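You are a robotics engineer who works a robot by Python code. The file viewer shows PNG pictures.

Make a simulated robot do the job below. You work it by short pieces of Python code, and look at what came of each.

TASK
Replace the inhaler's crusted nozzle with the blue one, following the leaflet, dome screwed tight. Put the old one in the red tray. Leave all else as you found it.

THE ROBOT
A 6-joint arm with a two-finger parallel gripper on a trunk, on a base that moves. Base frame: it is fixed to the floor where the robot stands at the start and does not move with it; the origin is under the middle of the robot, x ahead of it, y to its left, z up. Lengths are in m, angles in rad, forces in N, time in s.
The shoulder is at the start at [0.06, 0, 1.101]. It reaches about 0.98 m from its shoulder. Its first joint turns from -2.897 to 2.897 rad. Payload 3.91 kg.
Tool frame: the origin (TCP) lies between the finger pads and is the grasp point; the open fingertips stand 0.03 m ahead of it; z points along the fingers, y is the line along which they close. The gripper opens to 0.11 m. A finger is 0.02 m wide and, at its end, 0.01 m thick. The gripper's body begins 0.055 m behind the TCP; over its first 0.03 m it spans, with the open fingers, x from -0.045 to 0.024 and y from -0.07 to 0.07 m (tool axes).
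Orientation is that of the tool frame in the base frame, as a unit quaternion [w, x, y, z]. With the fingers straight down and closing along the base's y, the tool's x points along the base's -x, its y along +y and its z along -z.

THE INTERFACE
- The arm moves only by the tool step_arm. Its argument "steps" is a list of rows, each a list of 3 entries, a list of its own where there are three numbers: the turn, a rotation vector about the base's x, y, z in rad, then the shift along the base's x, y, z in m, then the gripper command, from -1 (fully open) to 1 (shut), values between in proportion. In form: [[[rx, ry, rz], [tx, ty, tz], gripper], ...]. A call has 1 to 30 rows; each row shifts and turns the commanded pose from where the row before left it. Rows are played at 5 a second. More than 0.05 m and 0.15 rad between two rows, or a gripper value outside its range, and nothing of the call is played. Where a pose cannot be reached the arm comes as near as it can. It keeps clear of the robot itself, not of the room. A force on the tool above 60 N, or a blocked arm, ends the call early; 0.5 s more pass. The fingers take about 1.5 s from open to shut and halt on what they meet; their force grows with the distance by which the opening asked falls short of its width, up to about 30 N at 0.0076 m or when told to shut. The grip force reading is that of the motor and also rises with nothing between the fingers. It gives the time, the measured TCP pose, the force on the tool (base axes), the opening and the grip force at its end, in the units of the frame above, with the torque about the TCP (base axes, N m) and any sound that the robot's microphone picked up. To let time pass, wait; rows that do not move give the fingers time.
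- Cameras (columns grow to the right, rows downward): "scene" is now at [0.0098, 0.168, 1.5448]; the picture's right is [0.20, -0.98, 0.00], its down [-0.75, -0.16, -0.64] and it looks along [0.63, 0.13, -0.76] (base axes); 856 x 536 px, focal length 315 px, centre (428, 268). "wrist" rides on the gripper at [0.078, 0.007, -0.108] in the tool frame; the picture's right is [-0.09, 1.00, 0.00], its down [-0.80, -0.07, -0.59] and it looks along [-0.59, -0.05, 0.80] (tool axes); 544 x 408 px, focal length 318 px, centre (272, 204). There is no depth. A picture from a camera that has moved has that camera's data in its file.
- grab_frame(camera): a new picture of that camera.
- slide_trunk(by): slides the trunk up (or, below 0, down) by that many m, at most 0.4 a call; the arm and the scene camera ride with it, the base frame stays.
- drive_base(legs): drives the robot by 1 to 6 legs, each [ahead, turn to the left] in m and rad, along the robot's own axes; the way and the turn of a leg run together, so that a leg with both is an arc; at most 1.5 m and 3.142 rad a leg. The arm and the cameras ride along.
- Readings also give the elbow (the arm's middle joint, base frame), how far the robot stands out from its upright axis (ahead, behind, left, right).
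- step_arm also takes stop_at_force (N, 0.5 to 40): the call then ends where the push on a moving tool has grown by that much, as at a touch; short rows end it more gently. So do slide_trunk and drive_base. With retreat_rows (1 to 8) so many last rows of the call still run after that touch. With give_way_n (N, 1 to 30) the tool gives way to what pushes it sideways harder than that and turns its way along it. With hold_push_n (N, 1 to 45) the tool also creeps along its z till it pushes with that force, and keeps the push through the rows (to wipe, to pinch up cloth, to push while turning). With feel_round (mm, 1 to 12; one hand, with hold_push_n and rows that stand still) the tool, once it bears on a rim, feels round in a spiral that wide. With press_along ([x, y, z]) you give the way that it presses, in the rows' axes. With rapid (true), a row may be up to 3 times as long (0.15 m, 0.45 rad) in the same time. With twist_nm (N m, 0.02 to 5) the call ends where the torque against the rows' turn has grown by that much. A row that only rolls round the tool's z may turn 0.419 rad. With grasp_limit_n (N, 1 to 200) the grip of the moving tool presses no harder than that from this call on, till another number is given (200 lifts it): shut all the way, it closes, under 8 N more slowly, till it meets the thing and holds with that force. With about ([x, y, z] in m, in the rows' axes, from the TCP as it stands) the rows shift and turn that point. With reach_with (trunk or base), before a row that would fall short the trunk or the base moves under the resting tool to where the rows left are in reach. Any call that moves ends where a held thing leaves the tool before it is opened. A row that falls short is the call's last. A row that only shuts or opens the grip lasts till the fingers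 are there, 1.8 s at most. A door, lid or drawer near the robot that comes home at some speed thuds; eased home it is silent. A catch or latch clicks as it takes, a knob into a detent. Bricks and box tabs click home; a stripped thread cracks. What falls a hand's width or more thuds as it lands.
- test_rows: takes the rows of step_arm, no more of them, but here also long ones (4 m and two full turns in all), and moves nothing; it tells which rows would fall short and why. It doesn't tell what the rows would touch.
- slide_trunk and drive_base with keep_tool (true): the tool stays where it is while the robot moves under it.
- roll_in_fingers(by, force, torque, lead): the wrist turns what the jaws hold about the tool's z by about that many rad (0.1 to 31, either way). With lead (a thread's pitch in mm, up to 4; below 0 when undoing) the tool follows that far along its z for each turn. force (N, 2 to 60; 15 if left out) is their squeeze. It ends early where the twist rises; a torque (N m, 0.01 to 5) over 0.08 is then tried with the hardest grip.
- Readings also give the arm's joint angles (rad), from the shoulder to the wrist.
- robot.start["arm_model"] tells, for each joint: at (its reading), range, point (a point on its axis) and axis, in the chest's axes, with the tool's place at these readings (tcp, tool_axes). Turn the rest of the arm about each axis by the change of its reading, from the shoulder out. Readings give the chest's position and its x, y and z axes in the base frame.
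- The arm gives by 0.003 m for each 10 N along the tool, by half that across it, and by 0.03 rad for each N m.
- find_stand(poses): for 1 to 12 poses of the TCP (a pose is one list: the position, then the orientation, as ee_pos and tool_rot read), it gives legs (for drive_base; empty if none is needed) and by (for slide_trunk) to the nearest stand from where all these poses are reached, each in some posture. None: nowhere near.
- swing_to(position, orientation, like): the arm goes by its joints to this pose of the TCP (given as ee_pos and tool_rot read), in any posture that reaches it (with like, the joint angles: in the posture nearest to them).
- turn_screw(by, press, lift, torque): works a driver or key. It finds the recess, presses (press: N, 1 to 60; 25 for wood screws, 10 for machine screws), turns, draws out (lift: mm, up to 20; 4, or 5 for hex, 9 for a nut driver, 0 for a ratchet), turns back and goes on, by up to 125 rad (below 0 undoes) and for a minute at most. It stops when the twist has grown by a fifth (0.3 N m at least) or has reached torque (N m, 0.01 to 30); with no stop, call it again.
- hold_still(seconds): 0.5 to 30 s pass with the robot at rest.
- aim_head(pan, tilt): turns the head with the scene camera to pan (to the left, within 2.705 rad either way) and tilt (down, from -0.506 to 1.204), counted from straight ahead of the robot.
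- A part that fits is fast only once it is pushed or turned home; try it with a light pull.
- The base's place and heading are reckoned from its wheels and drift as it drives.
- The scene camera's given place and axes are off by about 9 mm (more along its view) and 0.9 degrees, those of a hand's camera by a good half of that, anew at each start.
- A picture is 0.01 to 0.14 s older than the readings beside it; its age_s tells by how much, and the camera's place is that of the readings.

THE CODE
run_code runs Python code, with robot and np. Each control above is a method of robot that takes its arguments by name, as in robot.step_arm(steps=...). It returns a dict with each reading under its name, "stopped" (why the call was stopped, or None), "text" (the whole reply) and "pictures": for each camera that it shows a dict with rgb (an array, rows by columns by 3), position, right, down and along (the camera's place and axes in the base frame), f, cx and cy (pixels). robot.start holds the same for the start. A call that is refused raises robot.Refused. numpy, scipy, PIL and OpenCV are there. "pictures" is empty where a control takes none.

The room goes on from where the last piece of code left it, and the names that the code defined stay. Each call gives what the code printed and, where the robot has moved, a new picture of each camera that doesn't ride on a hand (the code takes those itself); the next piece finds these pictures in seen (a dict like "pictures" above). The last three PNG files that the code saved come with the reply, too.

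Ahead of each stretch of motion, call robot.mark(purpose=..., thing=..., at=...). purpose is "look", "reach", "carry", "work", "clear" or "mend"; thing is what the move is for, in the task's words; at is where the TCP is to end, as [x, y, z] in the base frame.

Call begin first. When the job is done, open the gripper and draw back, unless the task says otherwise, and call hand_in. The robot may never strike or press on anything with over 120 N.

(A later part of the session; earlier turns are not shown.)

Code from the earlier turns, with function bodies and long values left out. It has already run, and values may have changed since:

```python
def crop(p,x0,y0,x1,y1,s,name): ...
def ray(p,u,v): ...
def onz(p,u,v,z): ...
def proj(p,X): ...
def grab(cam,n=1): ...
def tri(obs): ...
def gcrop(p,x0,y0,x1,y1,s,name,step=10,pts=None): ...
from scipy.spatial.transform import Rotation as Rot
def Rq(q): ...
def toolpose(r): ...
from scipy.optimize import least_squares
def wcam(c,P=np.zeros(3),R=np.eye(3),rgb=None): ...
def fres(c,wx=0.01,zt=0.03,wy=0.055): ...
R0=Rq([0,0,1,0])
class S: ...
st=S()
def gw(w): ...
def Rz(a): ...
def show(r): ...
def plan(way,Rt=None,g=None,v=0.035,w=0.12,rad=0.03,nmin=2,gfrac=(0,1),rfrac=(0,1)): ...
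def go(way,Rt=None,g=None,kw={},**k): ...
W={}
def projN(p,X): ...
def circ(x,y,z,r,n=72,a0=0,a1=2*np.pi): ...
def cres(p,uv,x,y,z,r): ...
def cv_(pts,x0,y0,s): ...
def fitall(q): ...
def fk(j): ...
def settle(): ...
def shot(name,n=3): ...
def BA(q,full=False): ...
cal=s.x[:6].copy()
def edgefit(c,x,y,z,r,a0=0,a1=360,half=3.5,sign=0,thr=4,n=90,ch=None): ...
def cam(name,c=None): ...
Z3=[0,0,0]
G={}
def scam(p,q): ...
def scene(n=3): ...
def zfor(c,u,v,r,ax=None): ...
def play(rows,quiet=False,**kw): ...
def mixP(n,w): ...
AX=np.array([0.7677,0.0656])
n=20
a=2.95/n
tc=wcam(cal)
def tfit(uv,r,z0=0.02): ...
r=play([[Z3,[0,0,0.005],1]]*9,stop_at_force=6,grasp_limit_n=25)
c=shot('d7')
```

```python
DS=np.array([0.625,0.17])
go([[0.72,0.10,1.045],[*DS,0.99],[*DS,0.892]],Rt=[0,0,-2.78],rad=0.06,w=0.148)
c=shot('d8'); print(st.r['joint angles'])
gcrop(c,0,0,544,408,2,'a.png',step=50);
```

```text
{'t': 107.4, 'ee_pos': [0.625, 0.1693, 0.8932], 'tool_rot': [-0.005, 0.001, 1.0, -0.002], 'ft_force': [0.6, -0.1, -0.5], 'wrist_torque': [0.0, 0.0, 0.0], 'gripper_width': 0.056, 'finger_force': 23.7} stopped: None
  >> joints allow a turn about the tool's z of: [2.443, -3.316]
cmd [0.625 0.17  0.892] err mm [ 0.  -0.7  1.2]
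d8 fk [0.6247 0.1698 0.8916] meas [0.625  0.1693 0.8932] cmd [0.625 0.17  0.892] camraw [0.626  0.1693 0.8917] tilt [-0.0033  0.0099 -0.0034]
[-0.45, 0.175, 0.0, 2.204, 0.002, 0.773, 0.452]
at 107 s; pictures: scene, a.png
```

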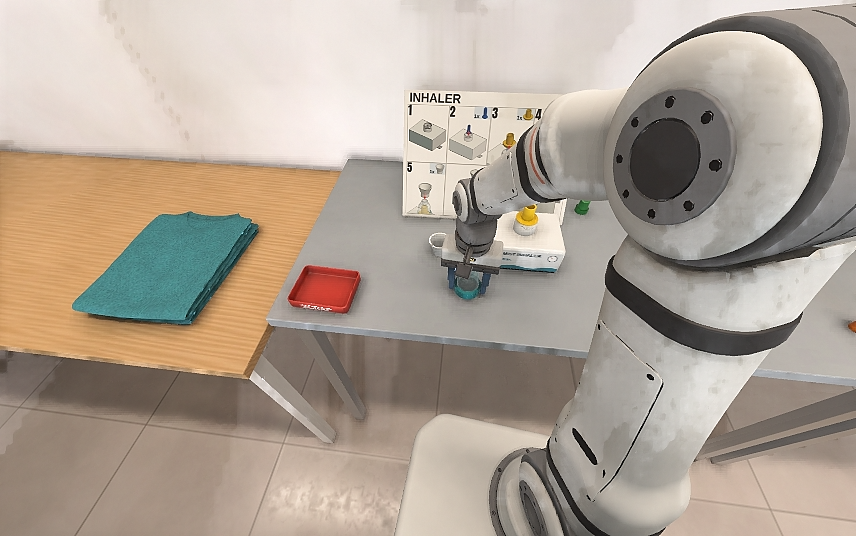

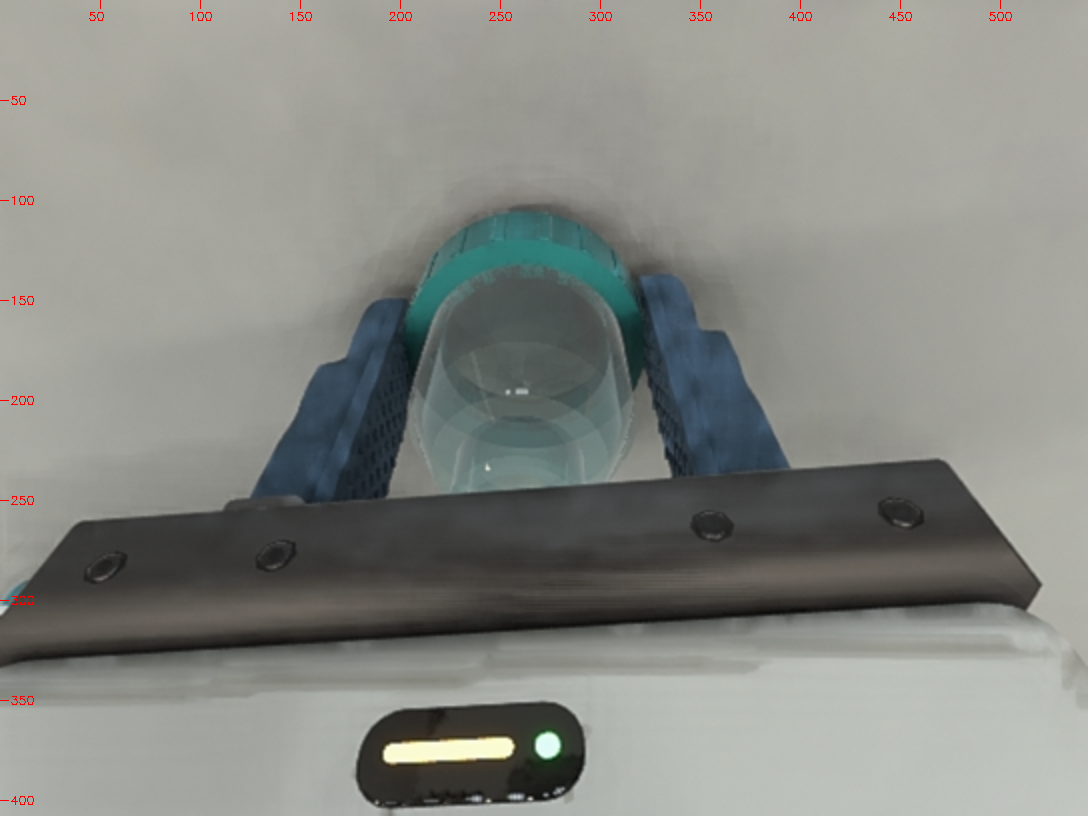

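```python
st.R=Rot.from_rotvec([-0.003,0.0092,-0.002]).as_matrix()@R0
rv=Rot.from_matrix(R0@st.R.T).as_rotvec()
rows=[[list(rv/2),[0,0,-0.003],1]]*2+[[Z3,[0,0,-0.0015],1]]*8
r=play(rows,stop_at_force=2)
c=shot('d9')
gcrop(c,150,60,390,260,4,'a.png');
```

```text
{'t': 109.0, 'ee_pos': [0.6237, 0.1695, 0.8818], 'tool_rot': [-0.001, 0.002, 1.0, -0.001], 'ft_force': [0.3, 0.8, 1.2], 'wrist_torque': [0.0, 0.01, -0.02], 'gripper_width': 0.056, 'finger_force': 23.8} stopped: stopped in row 6: the force on the tool changed by as much as was asked; the commanded pose now lies on the row's line, as far along as the tool got
  >> joints allow a turn about the tool's z of: [2.443, -3.316]
  >> stopped in row 6: the force on the tool changed by as much as was asked; the commanded pose now lies on the row's line, as far along as the tool got
cmd [0.625  0.17   0.8824] err mm [-1.3 -0.5 -0.6]
d9 fk [0.6247 0.17   0.883 ] meas [0.6237 0.1695 0.8818] cmd [0.625  0.17   0.8824] camraw [0.6244 0.1701 0.8823] tilt [-0.0018  0.0006 -0.0025]
at 109 s; pictures: scene, a.png
```

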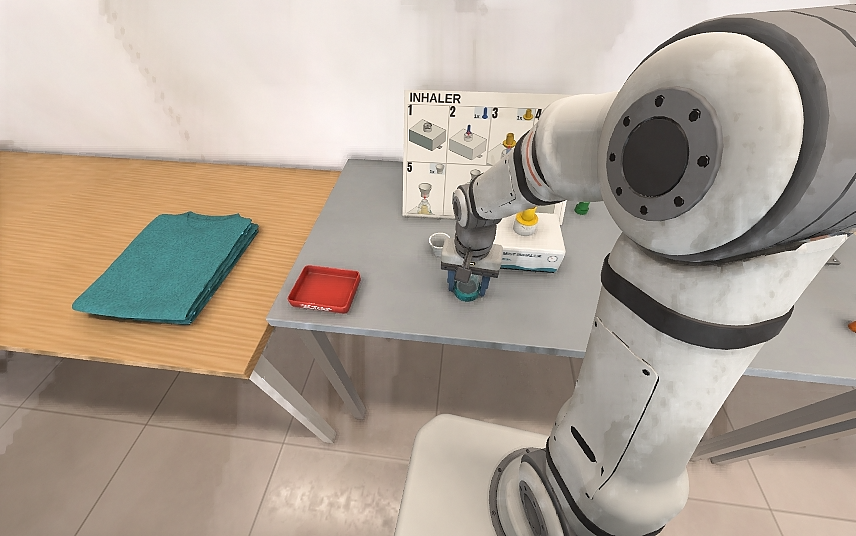

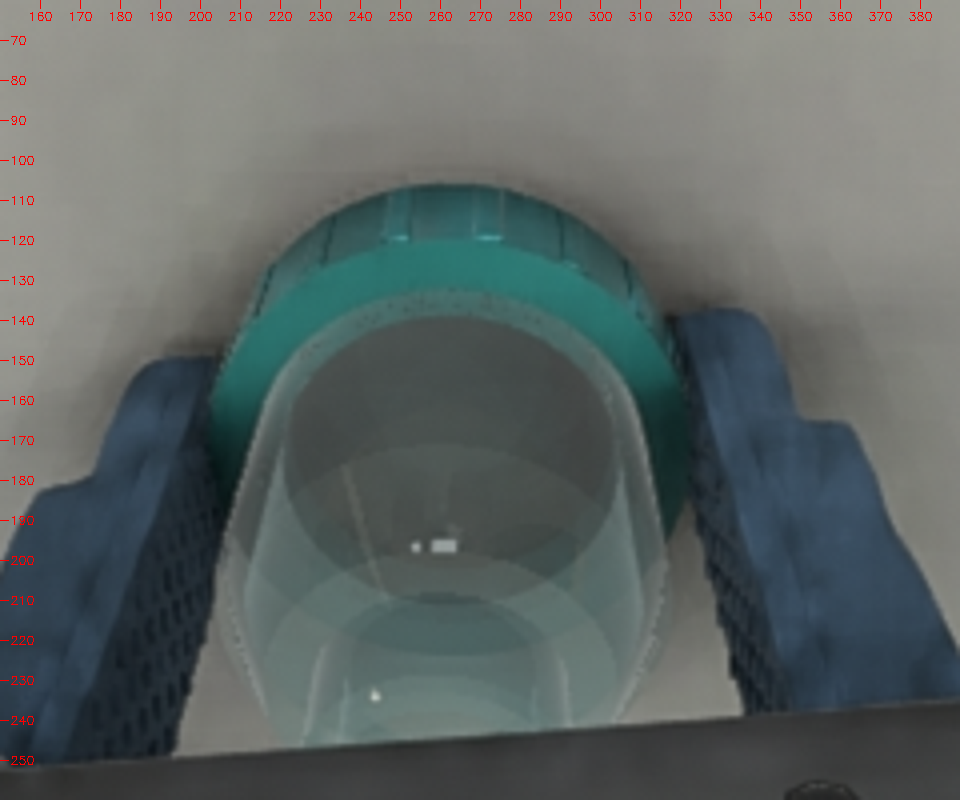

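```python
G['dome_table']=st.P.copy()
robot.mark(purpose='clear',thing='dome',at=[0.625,0.17,0.96])
play([[Z3,Z3,gw(0.076)]],quiet=True)
c=shot('d10')
robot.mark(purpose='reach',thing='yellow cone',at=[0.768,0.066,0.997])
go([[*DS,1.02],[0.75,0.078,1.05],[*AX,1.045],[*AX,1.028]],rad=0.055,g=gw(0.05),gfrac=(0.35,0.8))
c=shot('y1')
pts=np.vstack([projN(c,circ(*AX,0.9887,0.0123))])
gcrop(c,200,60,330,200,7,'a.png',pts=pts);
gcrop(cam('d10'),150,60,390,260,4,'b.png');
```

```text
d10 fk [0.6247 0.17   0.883 ] meas [0.6237 0.1695 0.8816] cmd [0.625  0.17   0.8824] camraw [0.6245 0.1702 0.882 ] tilt [-0.0018  0.0006 -0.0025]
{'t': 112.6, 'ee_pos': [0.768, 0.0642, 1.0275], 'tool_rot': [0.0, 0.001, 1.0, 0.001], 'ft_force': [0.2, -0.1, 0.0], 'wrist_torque': [0.03, 0.02, -0.01], 'gripper_width': 0.0498, 'finger_force': 0.0} stopped: None
  >> joints allow a turn about the tool's z of: [2.793, -3.142]
cmd [0.7677 0.0656 1.028 ] err mm [ 0.3 -1.4 -0.5]
y1 fk [0.7674 0.0641 1.0284] meas [0.768  0.0642 1.0275] cmd [0.7677 0.0656 1.028 ] camraw [0.7692 0.0653 1.028 ] tilt [ 0.0021 -0.0014 -0.0047]
at 113 s; pictures: scene, a.png, b.png
```

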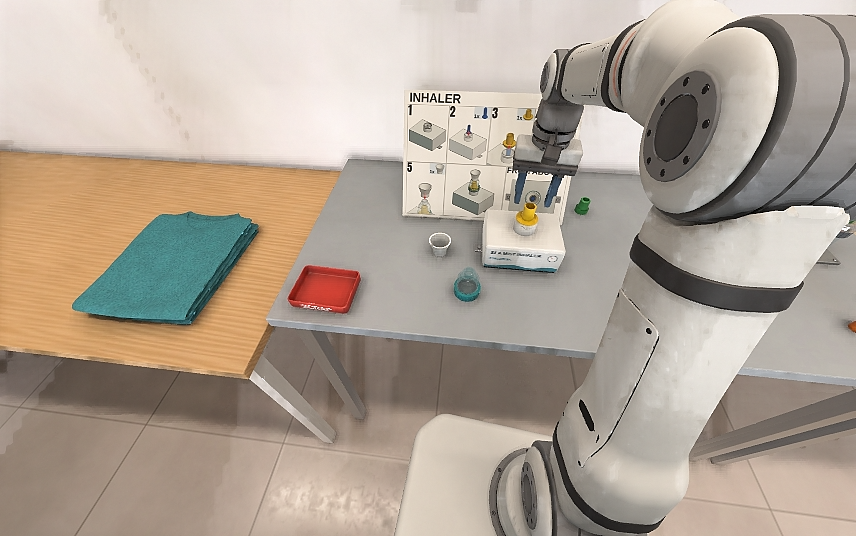

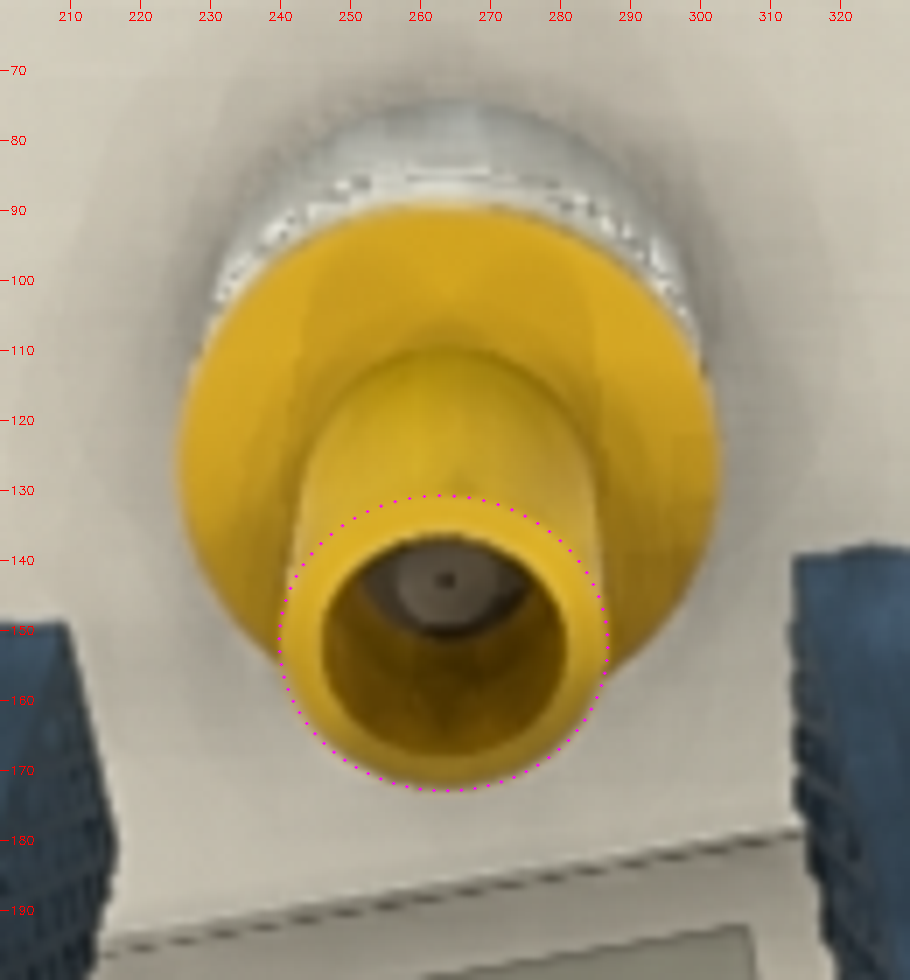

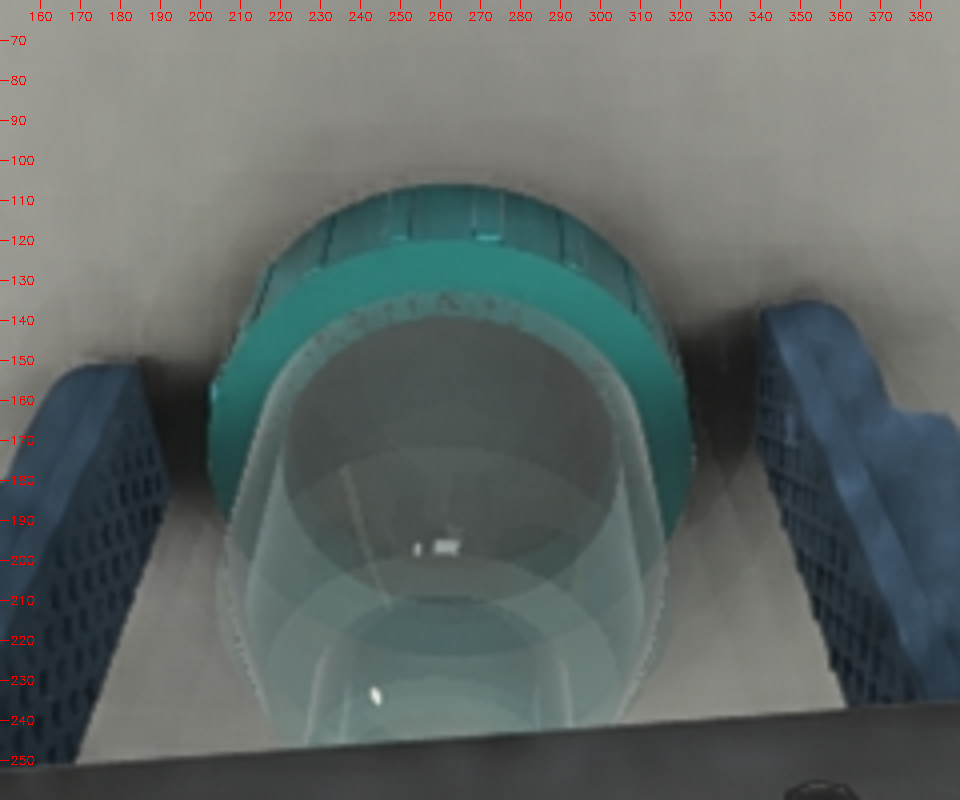

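```python
c=cam('y1')
def axfit(c,pts,x0,y0,s,z0=.96,r0=.02,ax=None):
    ax=AX if ax is None else ax
    o=least_squares(lambda q:cres(c,cv_(pts,x0,y0,s),*ax,*q),[z0,r0],x_scale=.001);return o.x.round(4),o.fun.round(1)
print('flange',axfit(c,[(445,203),(176,460),(722,460),(272,660),(615,672),(260,270),(630,268)],200,60,7))
print('tube base',axfit(c,[(447,347),(303,470),(592,470),(350,385),(545,385)],200,60,7))
print('cup base',axfit(c,[(445,100),(300,150),(590,152),(225,245),(675,250)],200,60,7))
print('nozzle top',least_squares(lambda q:proj(c,(*AX,q[0]))-(200+446/7,60+581/7),[.98]).x)
```

```text
flange (array([0.9579, 0.0236]), array([-0. , -0.4, -0. , -0. ,  0.2,  0.1,  0.2]))
tube base (array([0.9597, 0.0124]), array([ 0.2,  0. ,  0. , -0.2, -0. ]))
cup base (array([0.9284, 0.0236]), array([ 0.3,  0.2, -0.6,  0.2, -0.1]))
nozzle top [0.97715952]
at 113 s; pictures: none, as the robot has not moved
```

```python
go([[*AX,0.995]],v=0.012,g=gw(0.04))
r=play([[Z3,Z3,1]],grasp_limit_n=15)
c=shot('y2'); G['cone_seat']=st.P.copy()
robot.mark(purpose='carry',thing='yellow cone',at=[0.63,0.06,0.888])
r=play([[Z3,[0,0,0.005],1]]*9,stop_at_force=15)
c=shot('y3')
gcrop(cam('y2'),180,60,350,240,5,'a.png');gcrop(c,180,40,350,240,5,'b.png');
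gcrop(grab('scene',3),490,150,580,250,9,'c.png');
```

```text
{'t': 114.3, 'ee_pos': [0.7679, 0.0655, 0.995], 'tool_rot': [0.0, 0.002, 1.0, 0.001], 'ft_force': [0.3, 0.2, 0.4], 'wrist_torque': [0.01, 0.02, 0.01], 'gripper_width': 0.0408, 'finger_force': 0.2} stopped: None
  >> joints allow a turn about the tool's z of: [2.793, -3.142]
cmd [0.7677 0.0656 0.995 ] err mm [ 0.2 -0.1  0. ]
{'t': 115.4, 'ee_pos': [0.7684, 0.0652, 0.9952], 'tool_rot': [0.0, 0.002, 1.0, 0.001], 'ft_force': [-0.6, 0.6, 0.8], 'wrist_torque': [-0.03, -0.01, -0.04], 'gripper_width': 0.0242, 'finger_force': 10.8} stopped: None
  >> mean force: [0.24, -0.14, 0.15]
  >> joints allow a turn about the tool's z of: [2.793, -3.142]
cmd [0.7677 0.0656 0.995 ] err mm [ 0.7 -0.4  0.2]
y2 fk [0.767  0.065  0.9951] meas [0.7684 0.0652 0.9952] cmd [0.7677 0.0656 0.995 ] camraw [0.7673 0.0653 0.995 ] tilt [ 0.0018  0.0006 -0.0029]
{'t': 117.6, 'ee_pos': [0.7678, 0.0651, 1.0407], 'tool_rot': [0.0, 0.002, 1.0, 0.001], 'ft_force': [0.1, -0.4, -0.2], 'wrist_torque': [-0.03, 0.0, 0.01], 'gripper_width': 0.0242, 'finger_force': 14.2} stopped: None
  >> joints allow a turn about the tool's z of: [2.793, -3.142]
cmd [0.7677 0.0656 1.04  ] err mm [ 0.1 -0.5  0.7]
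y3 fk [0.7673 0.0651 1.0409] meas [0.7678 0.0651 1.0407] cmd [0.7677 0.0656 1.04  ] camraw [0.7679 0.0656 1.0404] tilt [ 0.002  -0.0004 -0.0026]
at 118 s; pictures: scene, a.png, b.png, c.png
```

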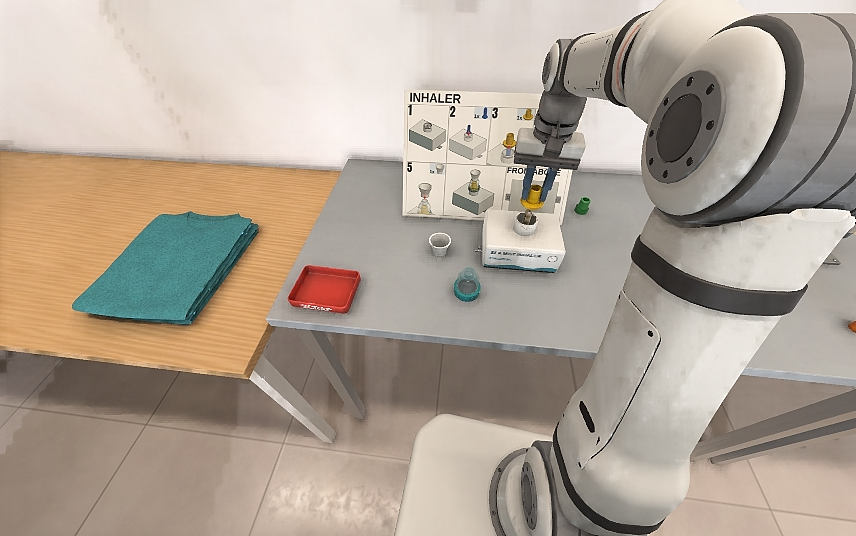

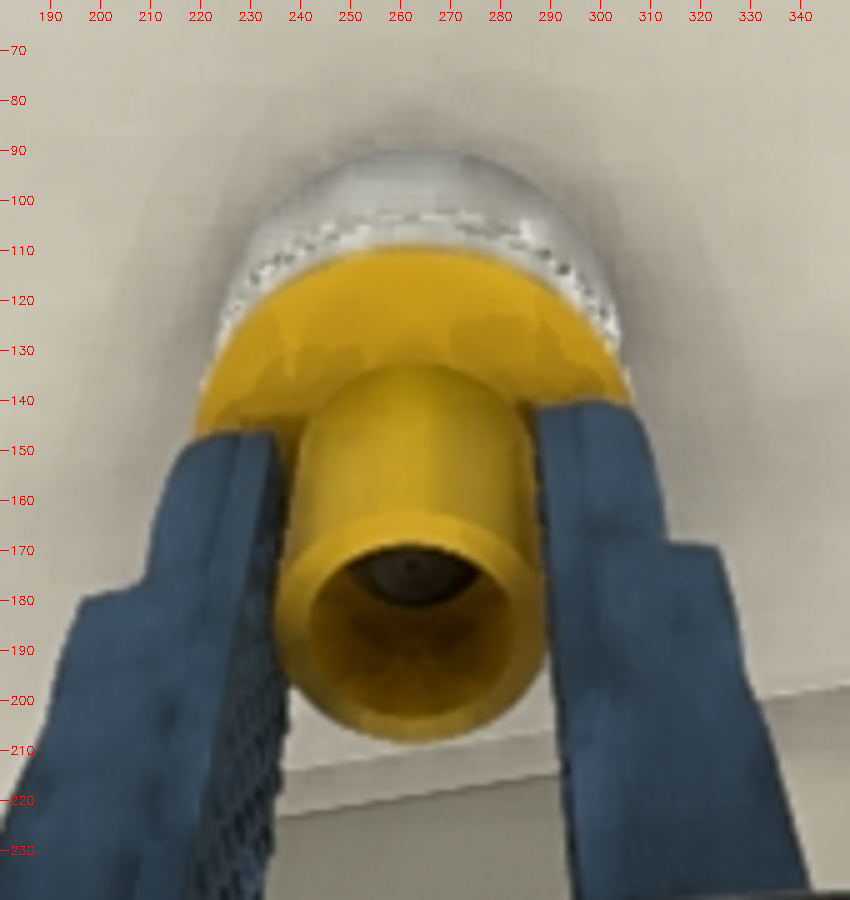

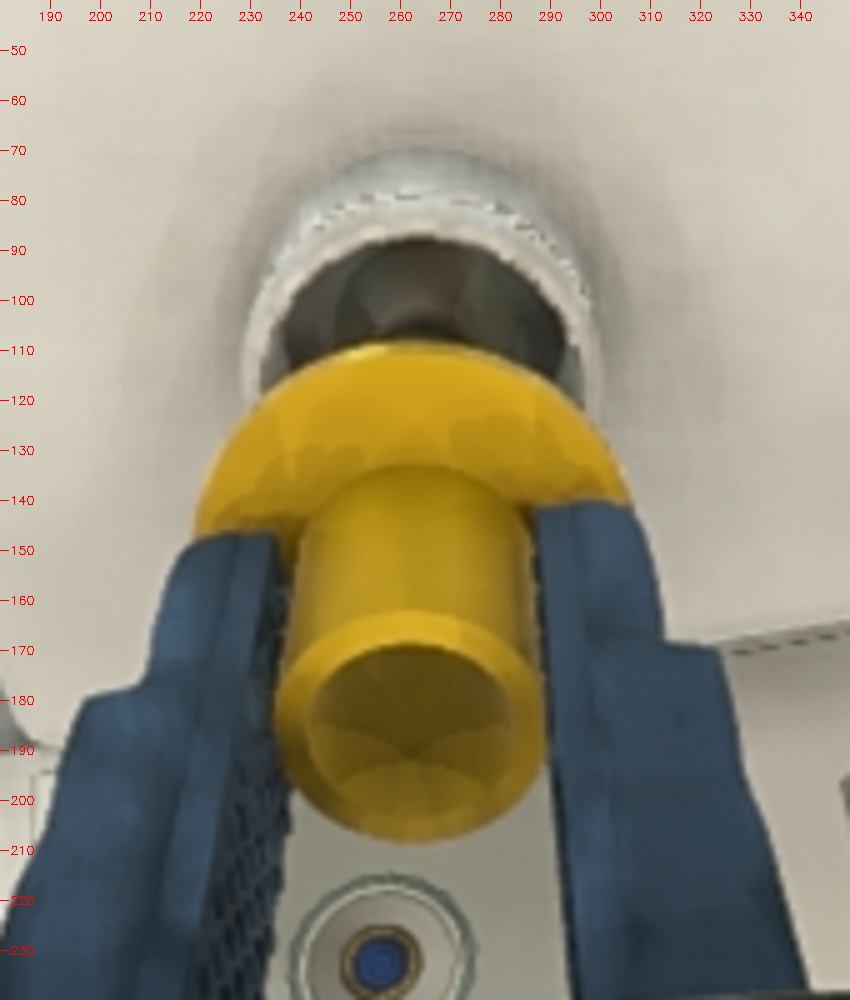

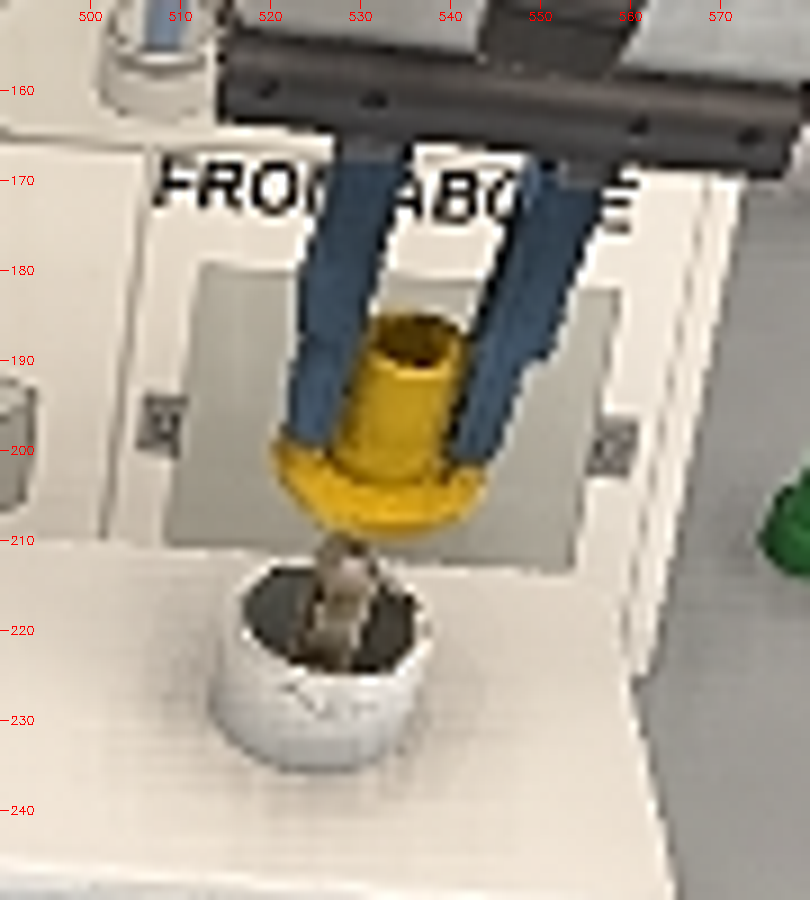

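```python
YS=np.array([0.63,0.06])
go([[0.72,0.064,1.045],[*YS,1.0],[*YS,0.905]],rad=0.05)
r=play([[Z3,[0,0,-0.002],1]]*12,stop_at_force=2)
c=shot('y4')
gcrop(c,180,60,350,240,5,'a.png');
gcrop(grab('scene',3),440,180,580,320,7,'c.png');
```

```text
{'t': 120.1, 'ee_pos': [0.6296, 0.0601, 0.9037], 'tool_rot': [0.0, 0.002, 1.0, 0.001], 'ft_force': [-0.3, -0.6, -1.0], 'wrist_torque': [-0.02, 0.01, 0.02], 'gripper_width': 0.0242, 'finger_force': 14.8} stopped: None
  >> joints allow a turn about the tool's z of: [2.793, -3.142]
cmd [0.63  0.06  0.905] err mm [-0.4  0.1 -1.3]
{'t': 121.9, 'ee_pos': [0.6302, 0.0591, 0.8963], 'tool_rot': [0.0, 0.002, 1.0, 0.001], 'ft_force': [-0.2, -0.1, 0.8], 'wrist_torque': [0.01, -0.06, 0.03], 'gripper_width': 0.0242, 'finger_force': 14.4} stopped: stopped in row 7: the force on the tool changed by as much as was asked; the commanded pose now lies on the row's line, as far along as the tool got
  >> joints allow a turn about the tool's z of: [2.793, -3.142]
  >> stopped in row 7: the force on the tool changed by as much as was asked; the commanded pose now lies on the row's line, as far along as the tool got
cmd [0.63   0.06   0.8962] err mm [ 0.2 -0.9  0.1]
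y4 fk [0.63   0.0591 0.8962] meas [0.6302 0.0591 0.8963] cmd [0.63   0.06   0.8962] camraw [0.6304 0.0596 0.8957] tilt [ 0.0015 -0.0004 -0.0035]
at 122 s; pictures: scene, a.png, c.png
```

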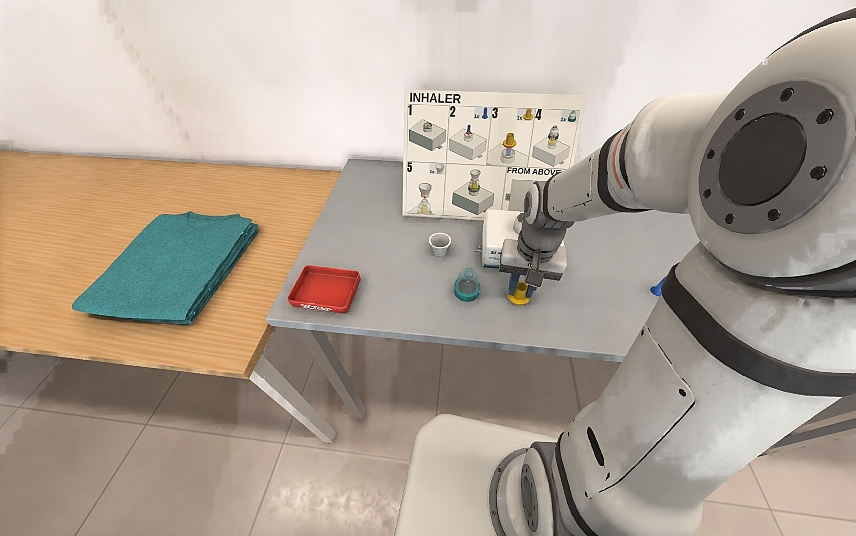

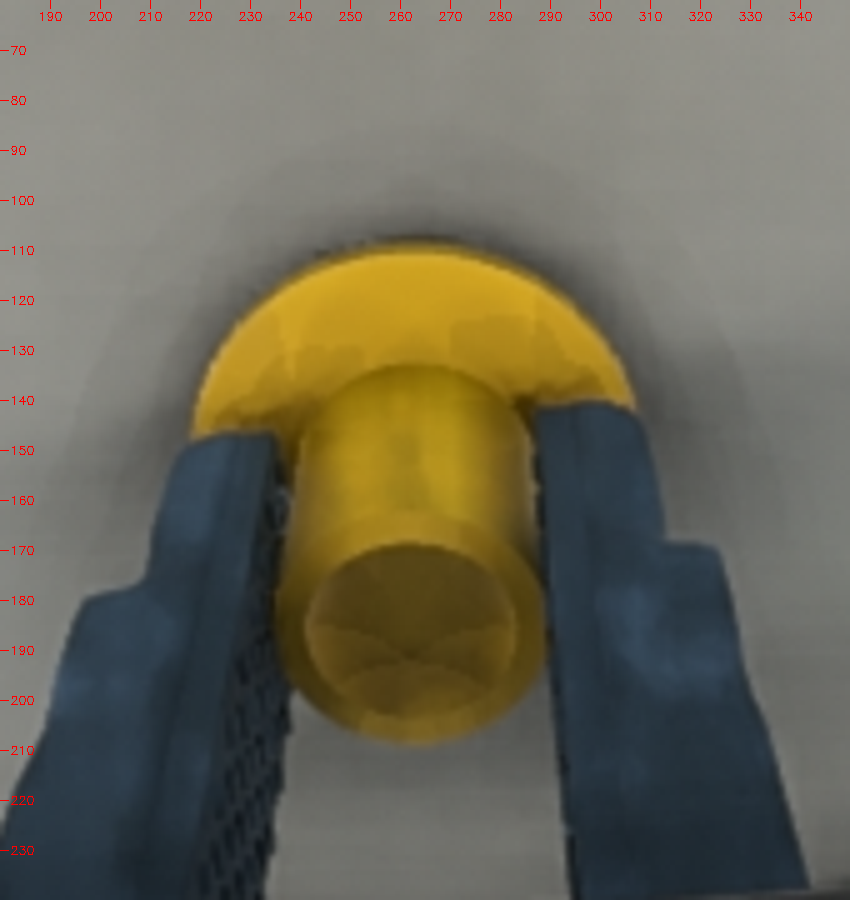

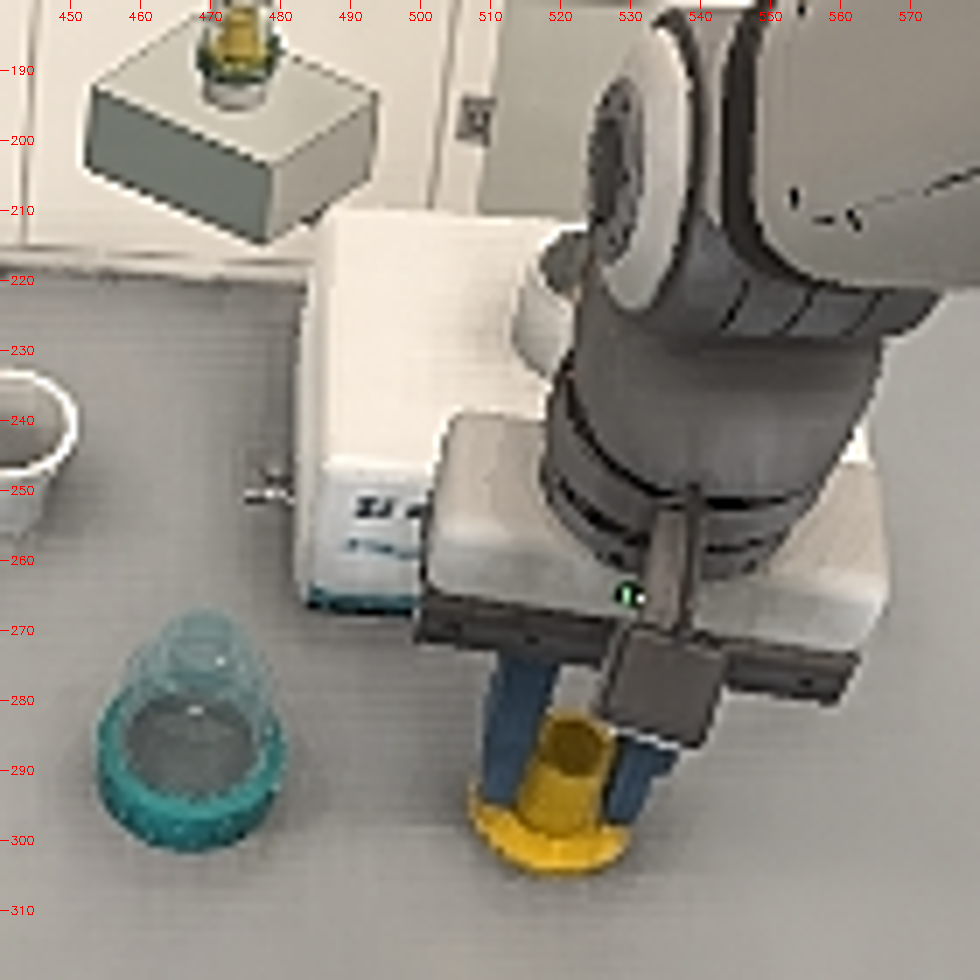

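```python
G['cone_table']=st.P.copy()
robot.mark(purpose='clear',thing='yellow cone',at=[0.63,0.06,0.94])
play([[Z3,Z3,gw(0.044)]],quiet=True)
c=shot('y5')
robot.mark(purpose='reach',thing='crusted nozzle',at=[0.768,0.066,0.989])
go([[*YS,1.0],[0.745,0.065,1.035],[*AX,1.03],[*AX,1.016]],rad=0.055,g=gw(0.036),gfrac=(0.35,0.8))
c=shot('n1')
gcrop(c,200,60,330,200,7,'a.png',pts=[proj(c,(*AX,0.977))]);
gcrop(cam('y5'),180,60,350,240,5,'b.png');
```

```text
y5 fk [0.6304 0.0592 0.8962] meas [0.6302 0.0592 0.8961] cmd [0.63   0.06   0.8962] camraw [0.6306 0.0596 0.8957] tilt [ 0.0018 -0.0024 -0.0035]
{'t': 125.2, 'ee_pos': [0.768, 0.0652, 1.0162], 'tool_rot': [0.0, 0.002, 1.0, 0.002], 'ft_force': [0.5, -0.1, 0.5], 'wrist_torque': [0.02, -0.01, 0.02], 'gripper_width': 0.0358, 'finger_force': 0.1} stopped: None
  >> joints allow a turn about the tool's z of: [2.793, -3.142]
cmd [0.7677 0.0656 1.016 ] err mm [ 0.3 -0.4  0.2]
n1 fk [0.7674 0.0643 1.0161] meas [0.768  0.0652 1.0162] cmd [0.7677 0.0656 1.016 ] camraw [0.7687 0.0662 1.0165] tilt [ 0.0028 -0.0003 -0.0051]
at 125 s; pictures: scene, a.png, b.png
```

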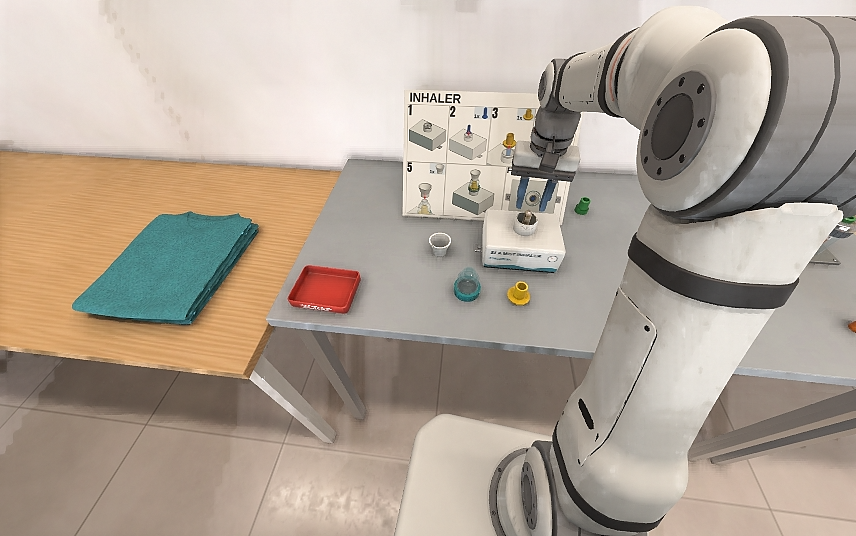

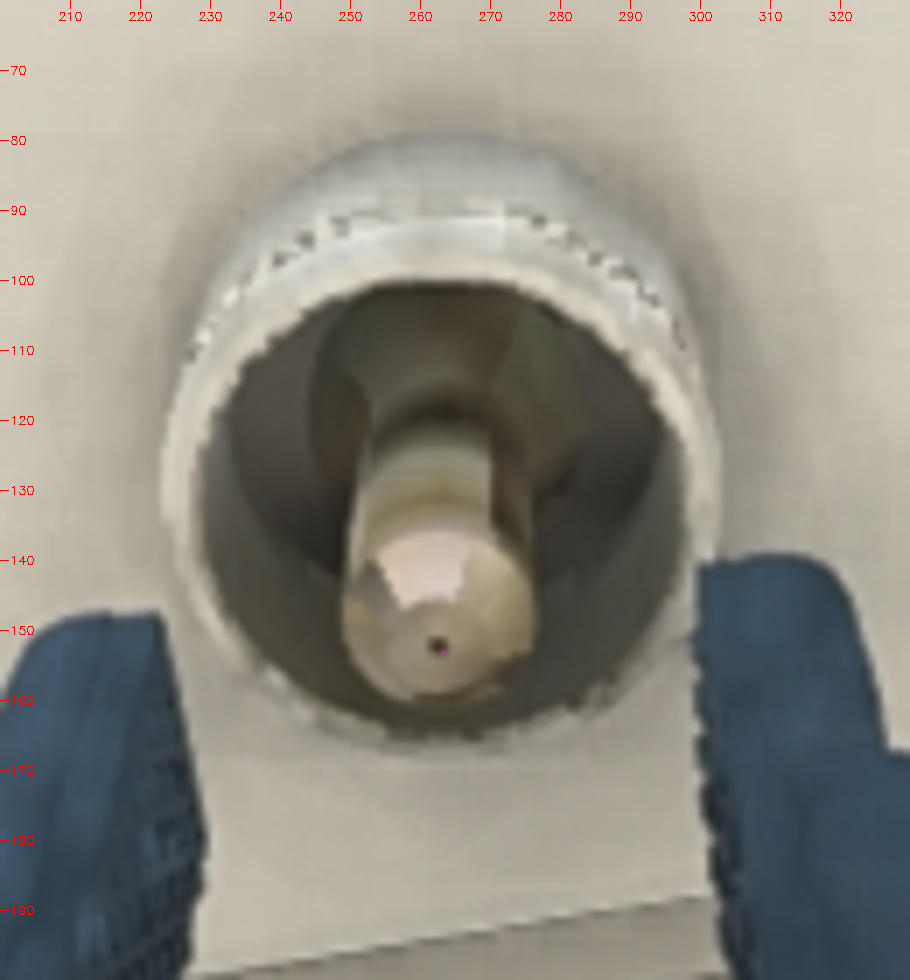

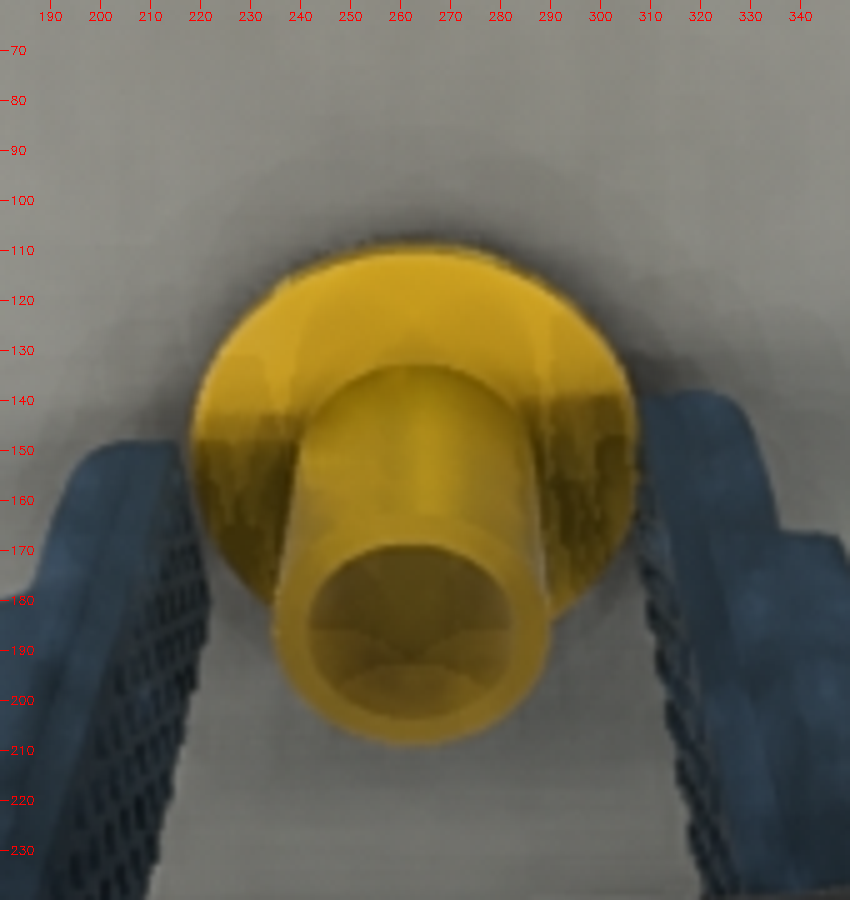

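```python
c=cam('n1')
print('cup rim inner',axfit(c,[(440,281),(191,500),(686,500),(440,742),(262,345),(615,343),(270,680),(610,685)],200,60,7))
print('nozzle shoulder',axfit(c,[(440,530),(342,615),(537,615),(440,705)],200,60,7,.97,.007))
go([[*AX,0.9885]],v=0.01,g=gw(0.028))
c=shot('n2')
r=play([[Z3,Z3,1]],grasp_limit_n=25)
c=shot('n3'); G['noz_seat']=st.P.copy()
gcrop(cam('n2'),200,80,330,220,7,'a.png');gcrop(c,200,80,330,220,7,'b.png');
```

```text
cup rim inner (array([0.9549, 0.0206]), array([-0.3,  0.8, -1.2, -0.3,  0.7, -0.1,  0.7, -0.3]))
nozzle shoulder (array([0.9718, 0.0074]), array([-0. ,  0.6, -0.5, -0.1]))
{'t': 126.9, 'ee_pos': [0.7686, 0.0655, 0.988], 'tool_rot': [0.0, 0.002, 1.0, 0.002], 'ft_force': [-1.0, -0.3, -0.1], 'wrist_torque': [0.02, -0.01, 0.03], 'gripper_width': 0.0293, 'finger_force': 0.2} stopped: None
  >> joints allow a turn about the tool's z of: [2.793, -3.142]
cmd [0.7677 0.0656 0.9885] err mm [ 0.9 -0.1 -0.5]
n2 fk [0.7672 0.0642 0.9884] meas [0.7686 0.0655 0.988 ] cmd [0.7677 0.0656 0.9885] camraw [0.7679 0.0664 0.9892] tilt [ 0.0029 -0.0013 -0.0053]
{'t': 127.9, 'ee_pos': [0.7676, 0.0634, 0.9879], 'tool_rot': [0.0, 0.002, 1.0, 0.002], 'ft_force': [0.2, 0.3, 0.6], 'wrist_torque': [0.0, 0.01, 0.01], 'gripper_width': 0.0134, 'finger_force': 23.5} stopped: None
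  >> mean force: [-0.01, -0.02, 0.25]
  >> joints allow a turn about the tool's z of: [2.793, -3.142]
cmd [0.7677 0.0656 0.9885] err mm [-0.1 -2.2 -0.6]
n3 fk [0.7676 0.0643 0.9895] meas [0.7676 0.0634 0.9879] cmd [0.7677 0.0656 0.9885] camraw [0.7673 0.0665 0.9888] tilt [ 0.0029 -0.0013 -0.0053]
at 128 s; pictures: scene, a.png, b.png
```

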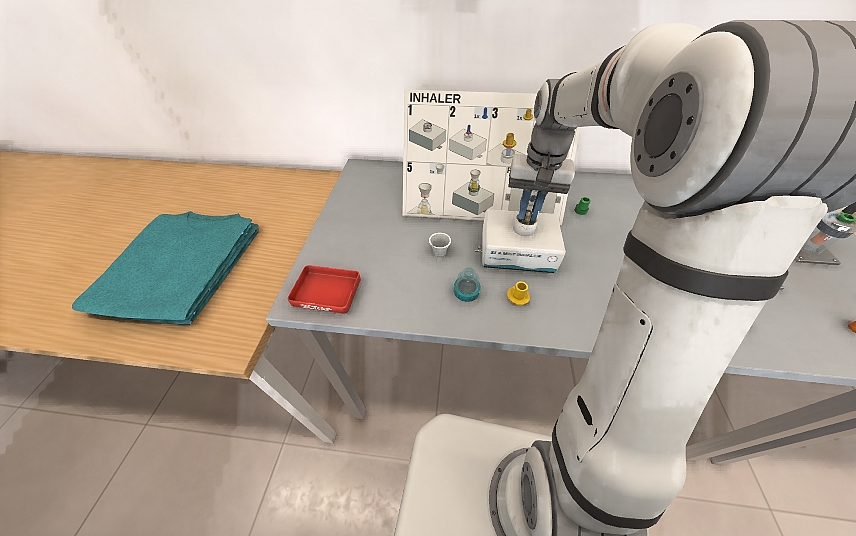

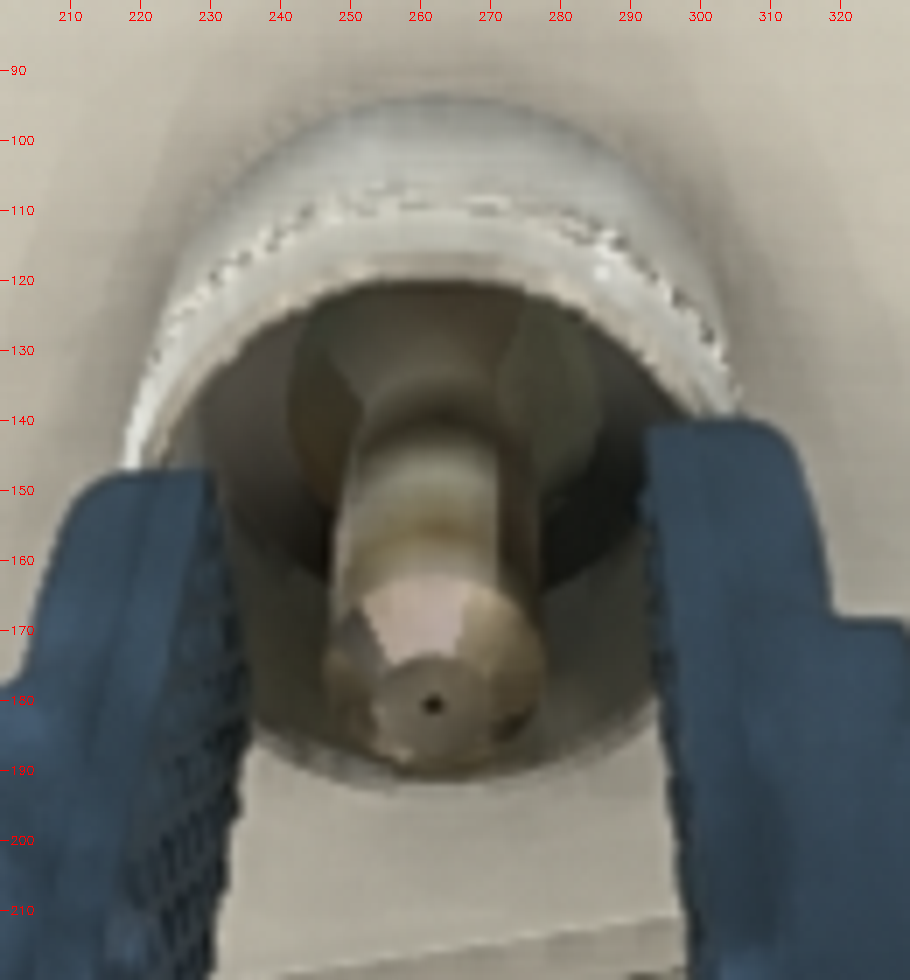

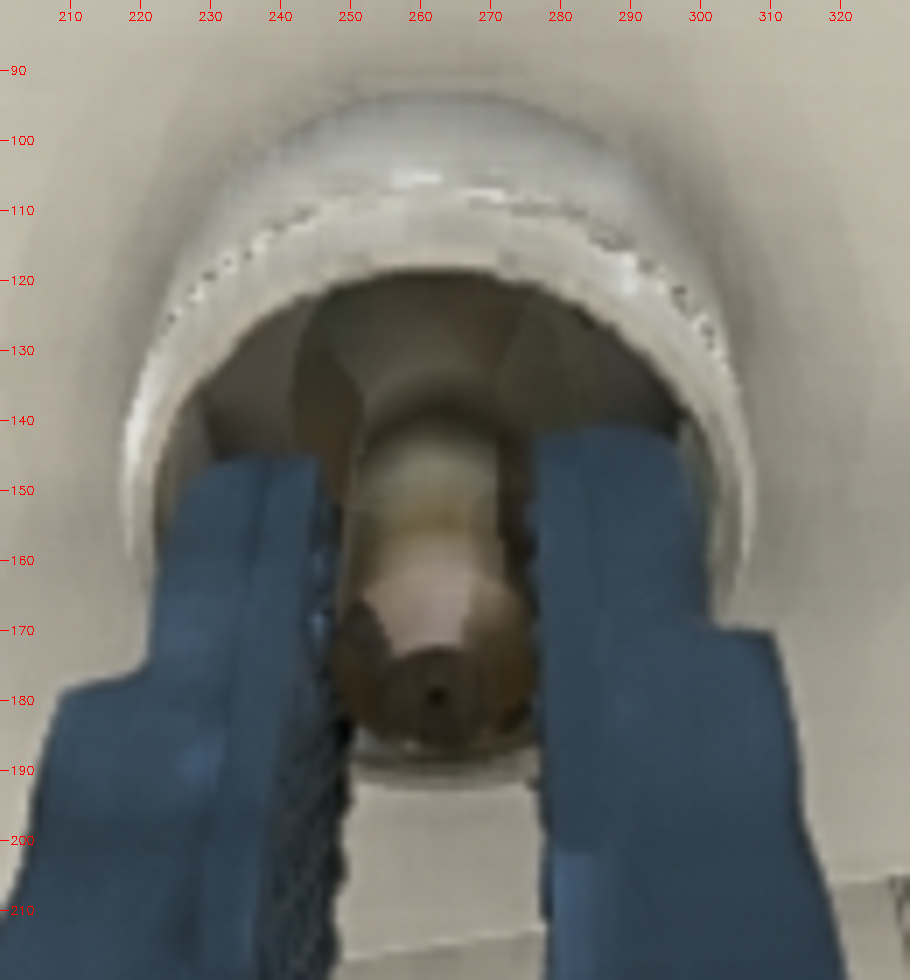

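```python
robot.mark(purpose='work',thing='crusted nozzle',at=[0.768,0.066,1.034])
r=play([[Z3,[0,0,0.005],1]]*9,stop_at_force=25)
c=shot('n4')
gcrop(c,200,60,330,220,6,'a.png');
gcrop(grab('scene',3),490,160,580,250,9,'c.png');
```

```text
{'t': 130.1, 'ee_pos': [0.7683, 0.0659, 1.0335], 'tool_rot': [0.001, 0.002, 1.0, 0.002], 'ft_force': [0.1, 0.8, 0.2], 'wrist_torque': [-0.01, -0.02, 0.01], 'gripper_width': 0.0134, 'finger_force': 23.9} stopped: None
  >> joints allow a turn about the tool's z of: [2.793, -3.142]
cmd [0.7677 0.0656 1.0335] err mm [0.6 0.3 0. ]
n4 fk [0.7675 0.0643 1.0339] meas [0.7683 0.0659 1.0335] cmd [0.7677 0.0656 1.0335] camraw [0.7671 0.0649 1.0343] tilt [ 0.003  -0.0013 -0.005 ]
at 130 s; pictures: scene, a.png, c.png
```

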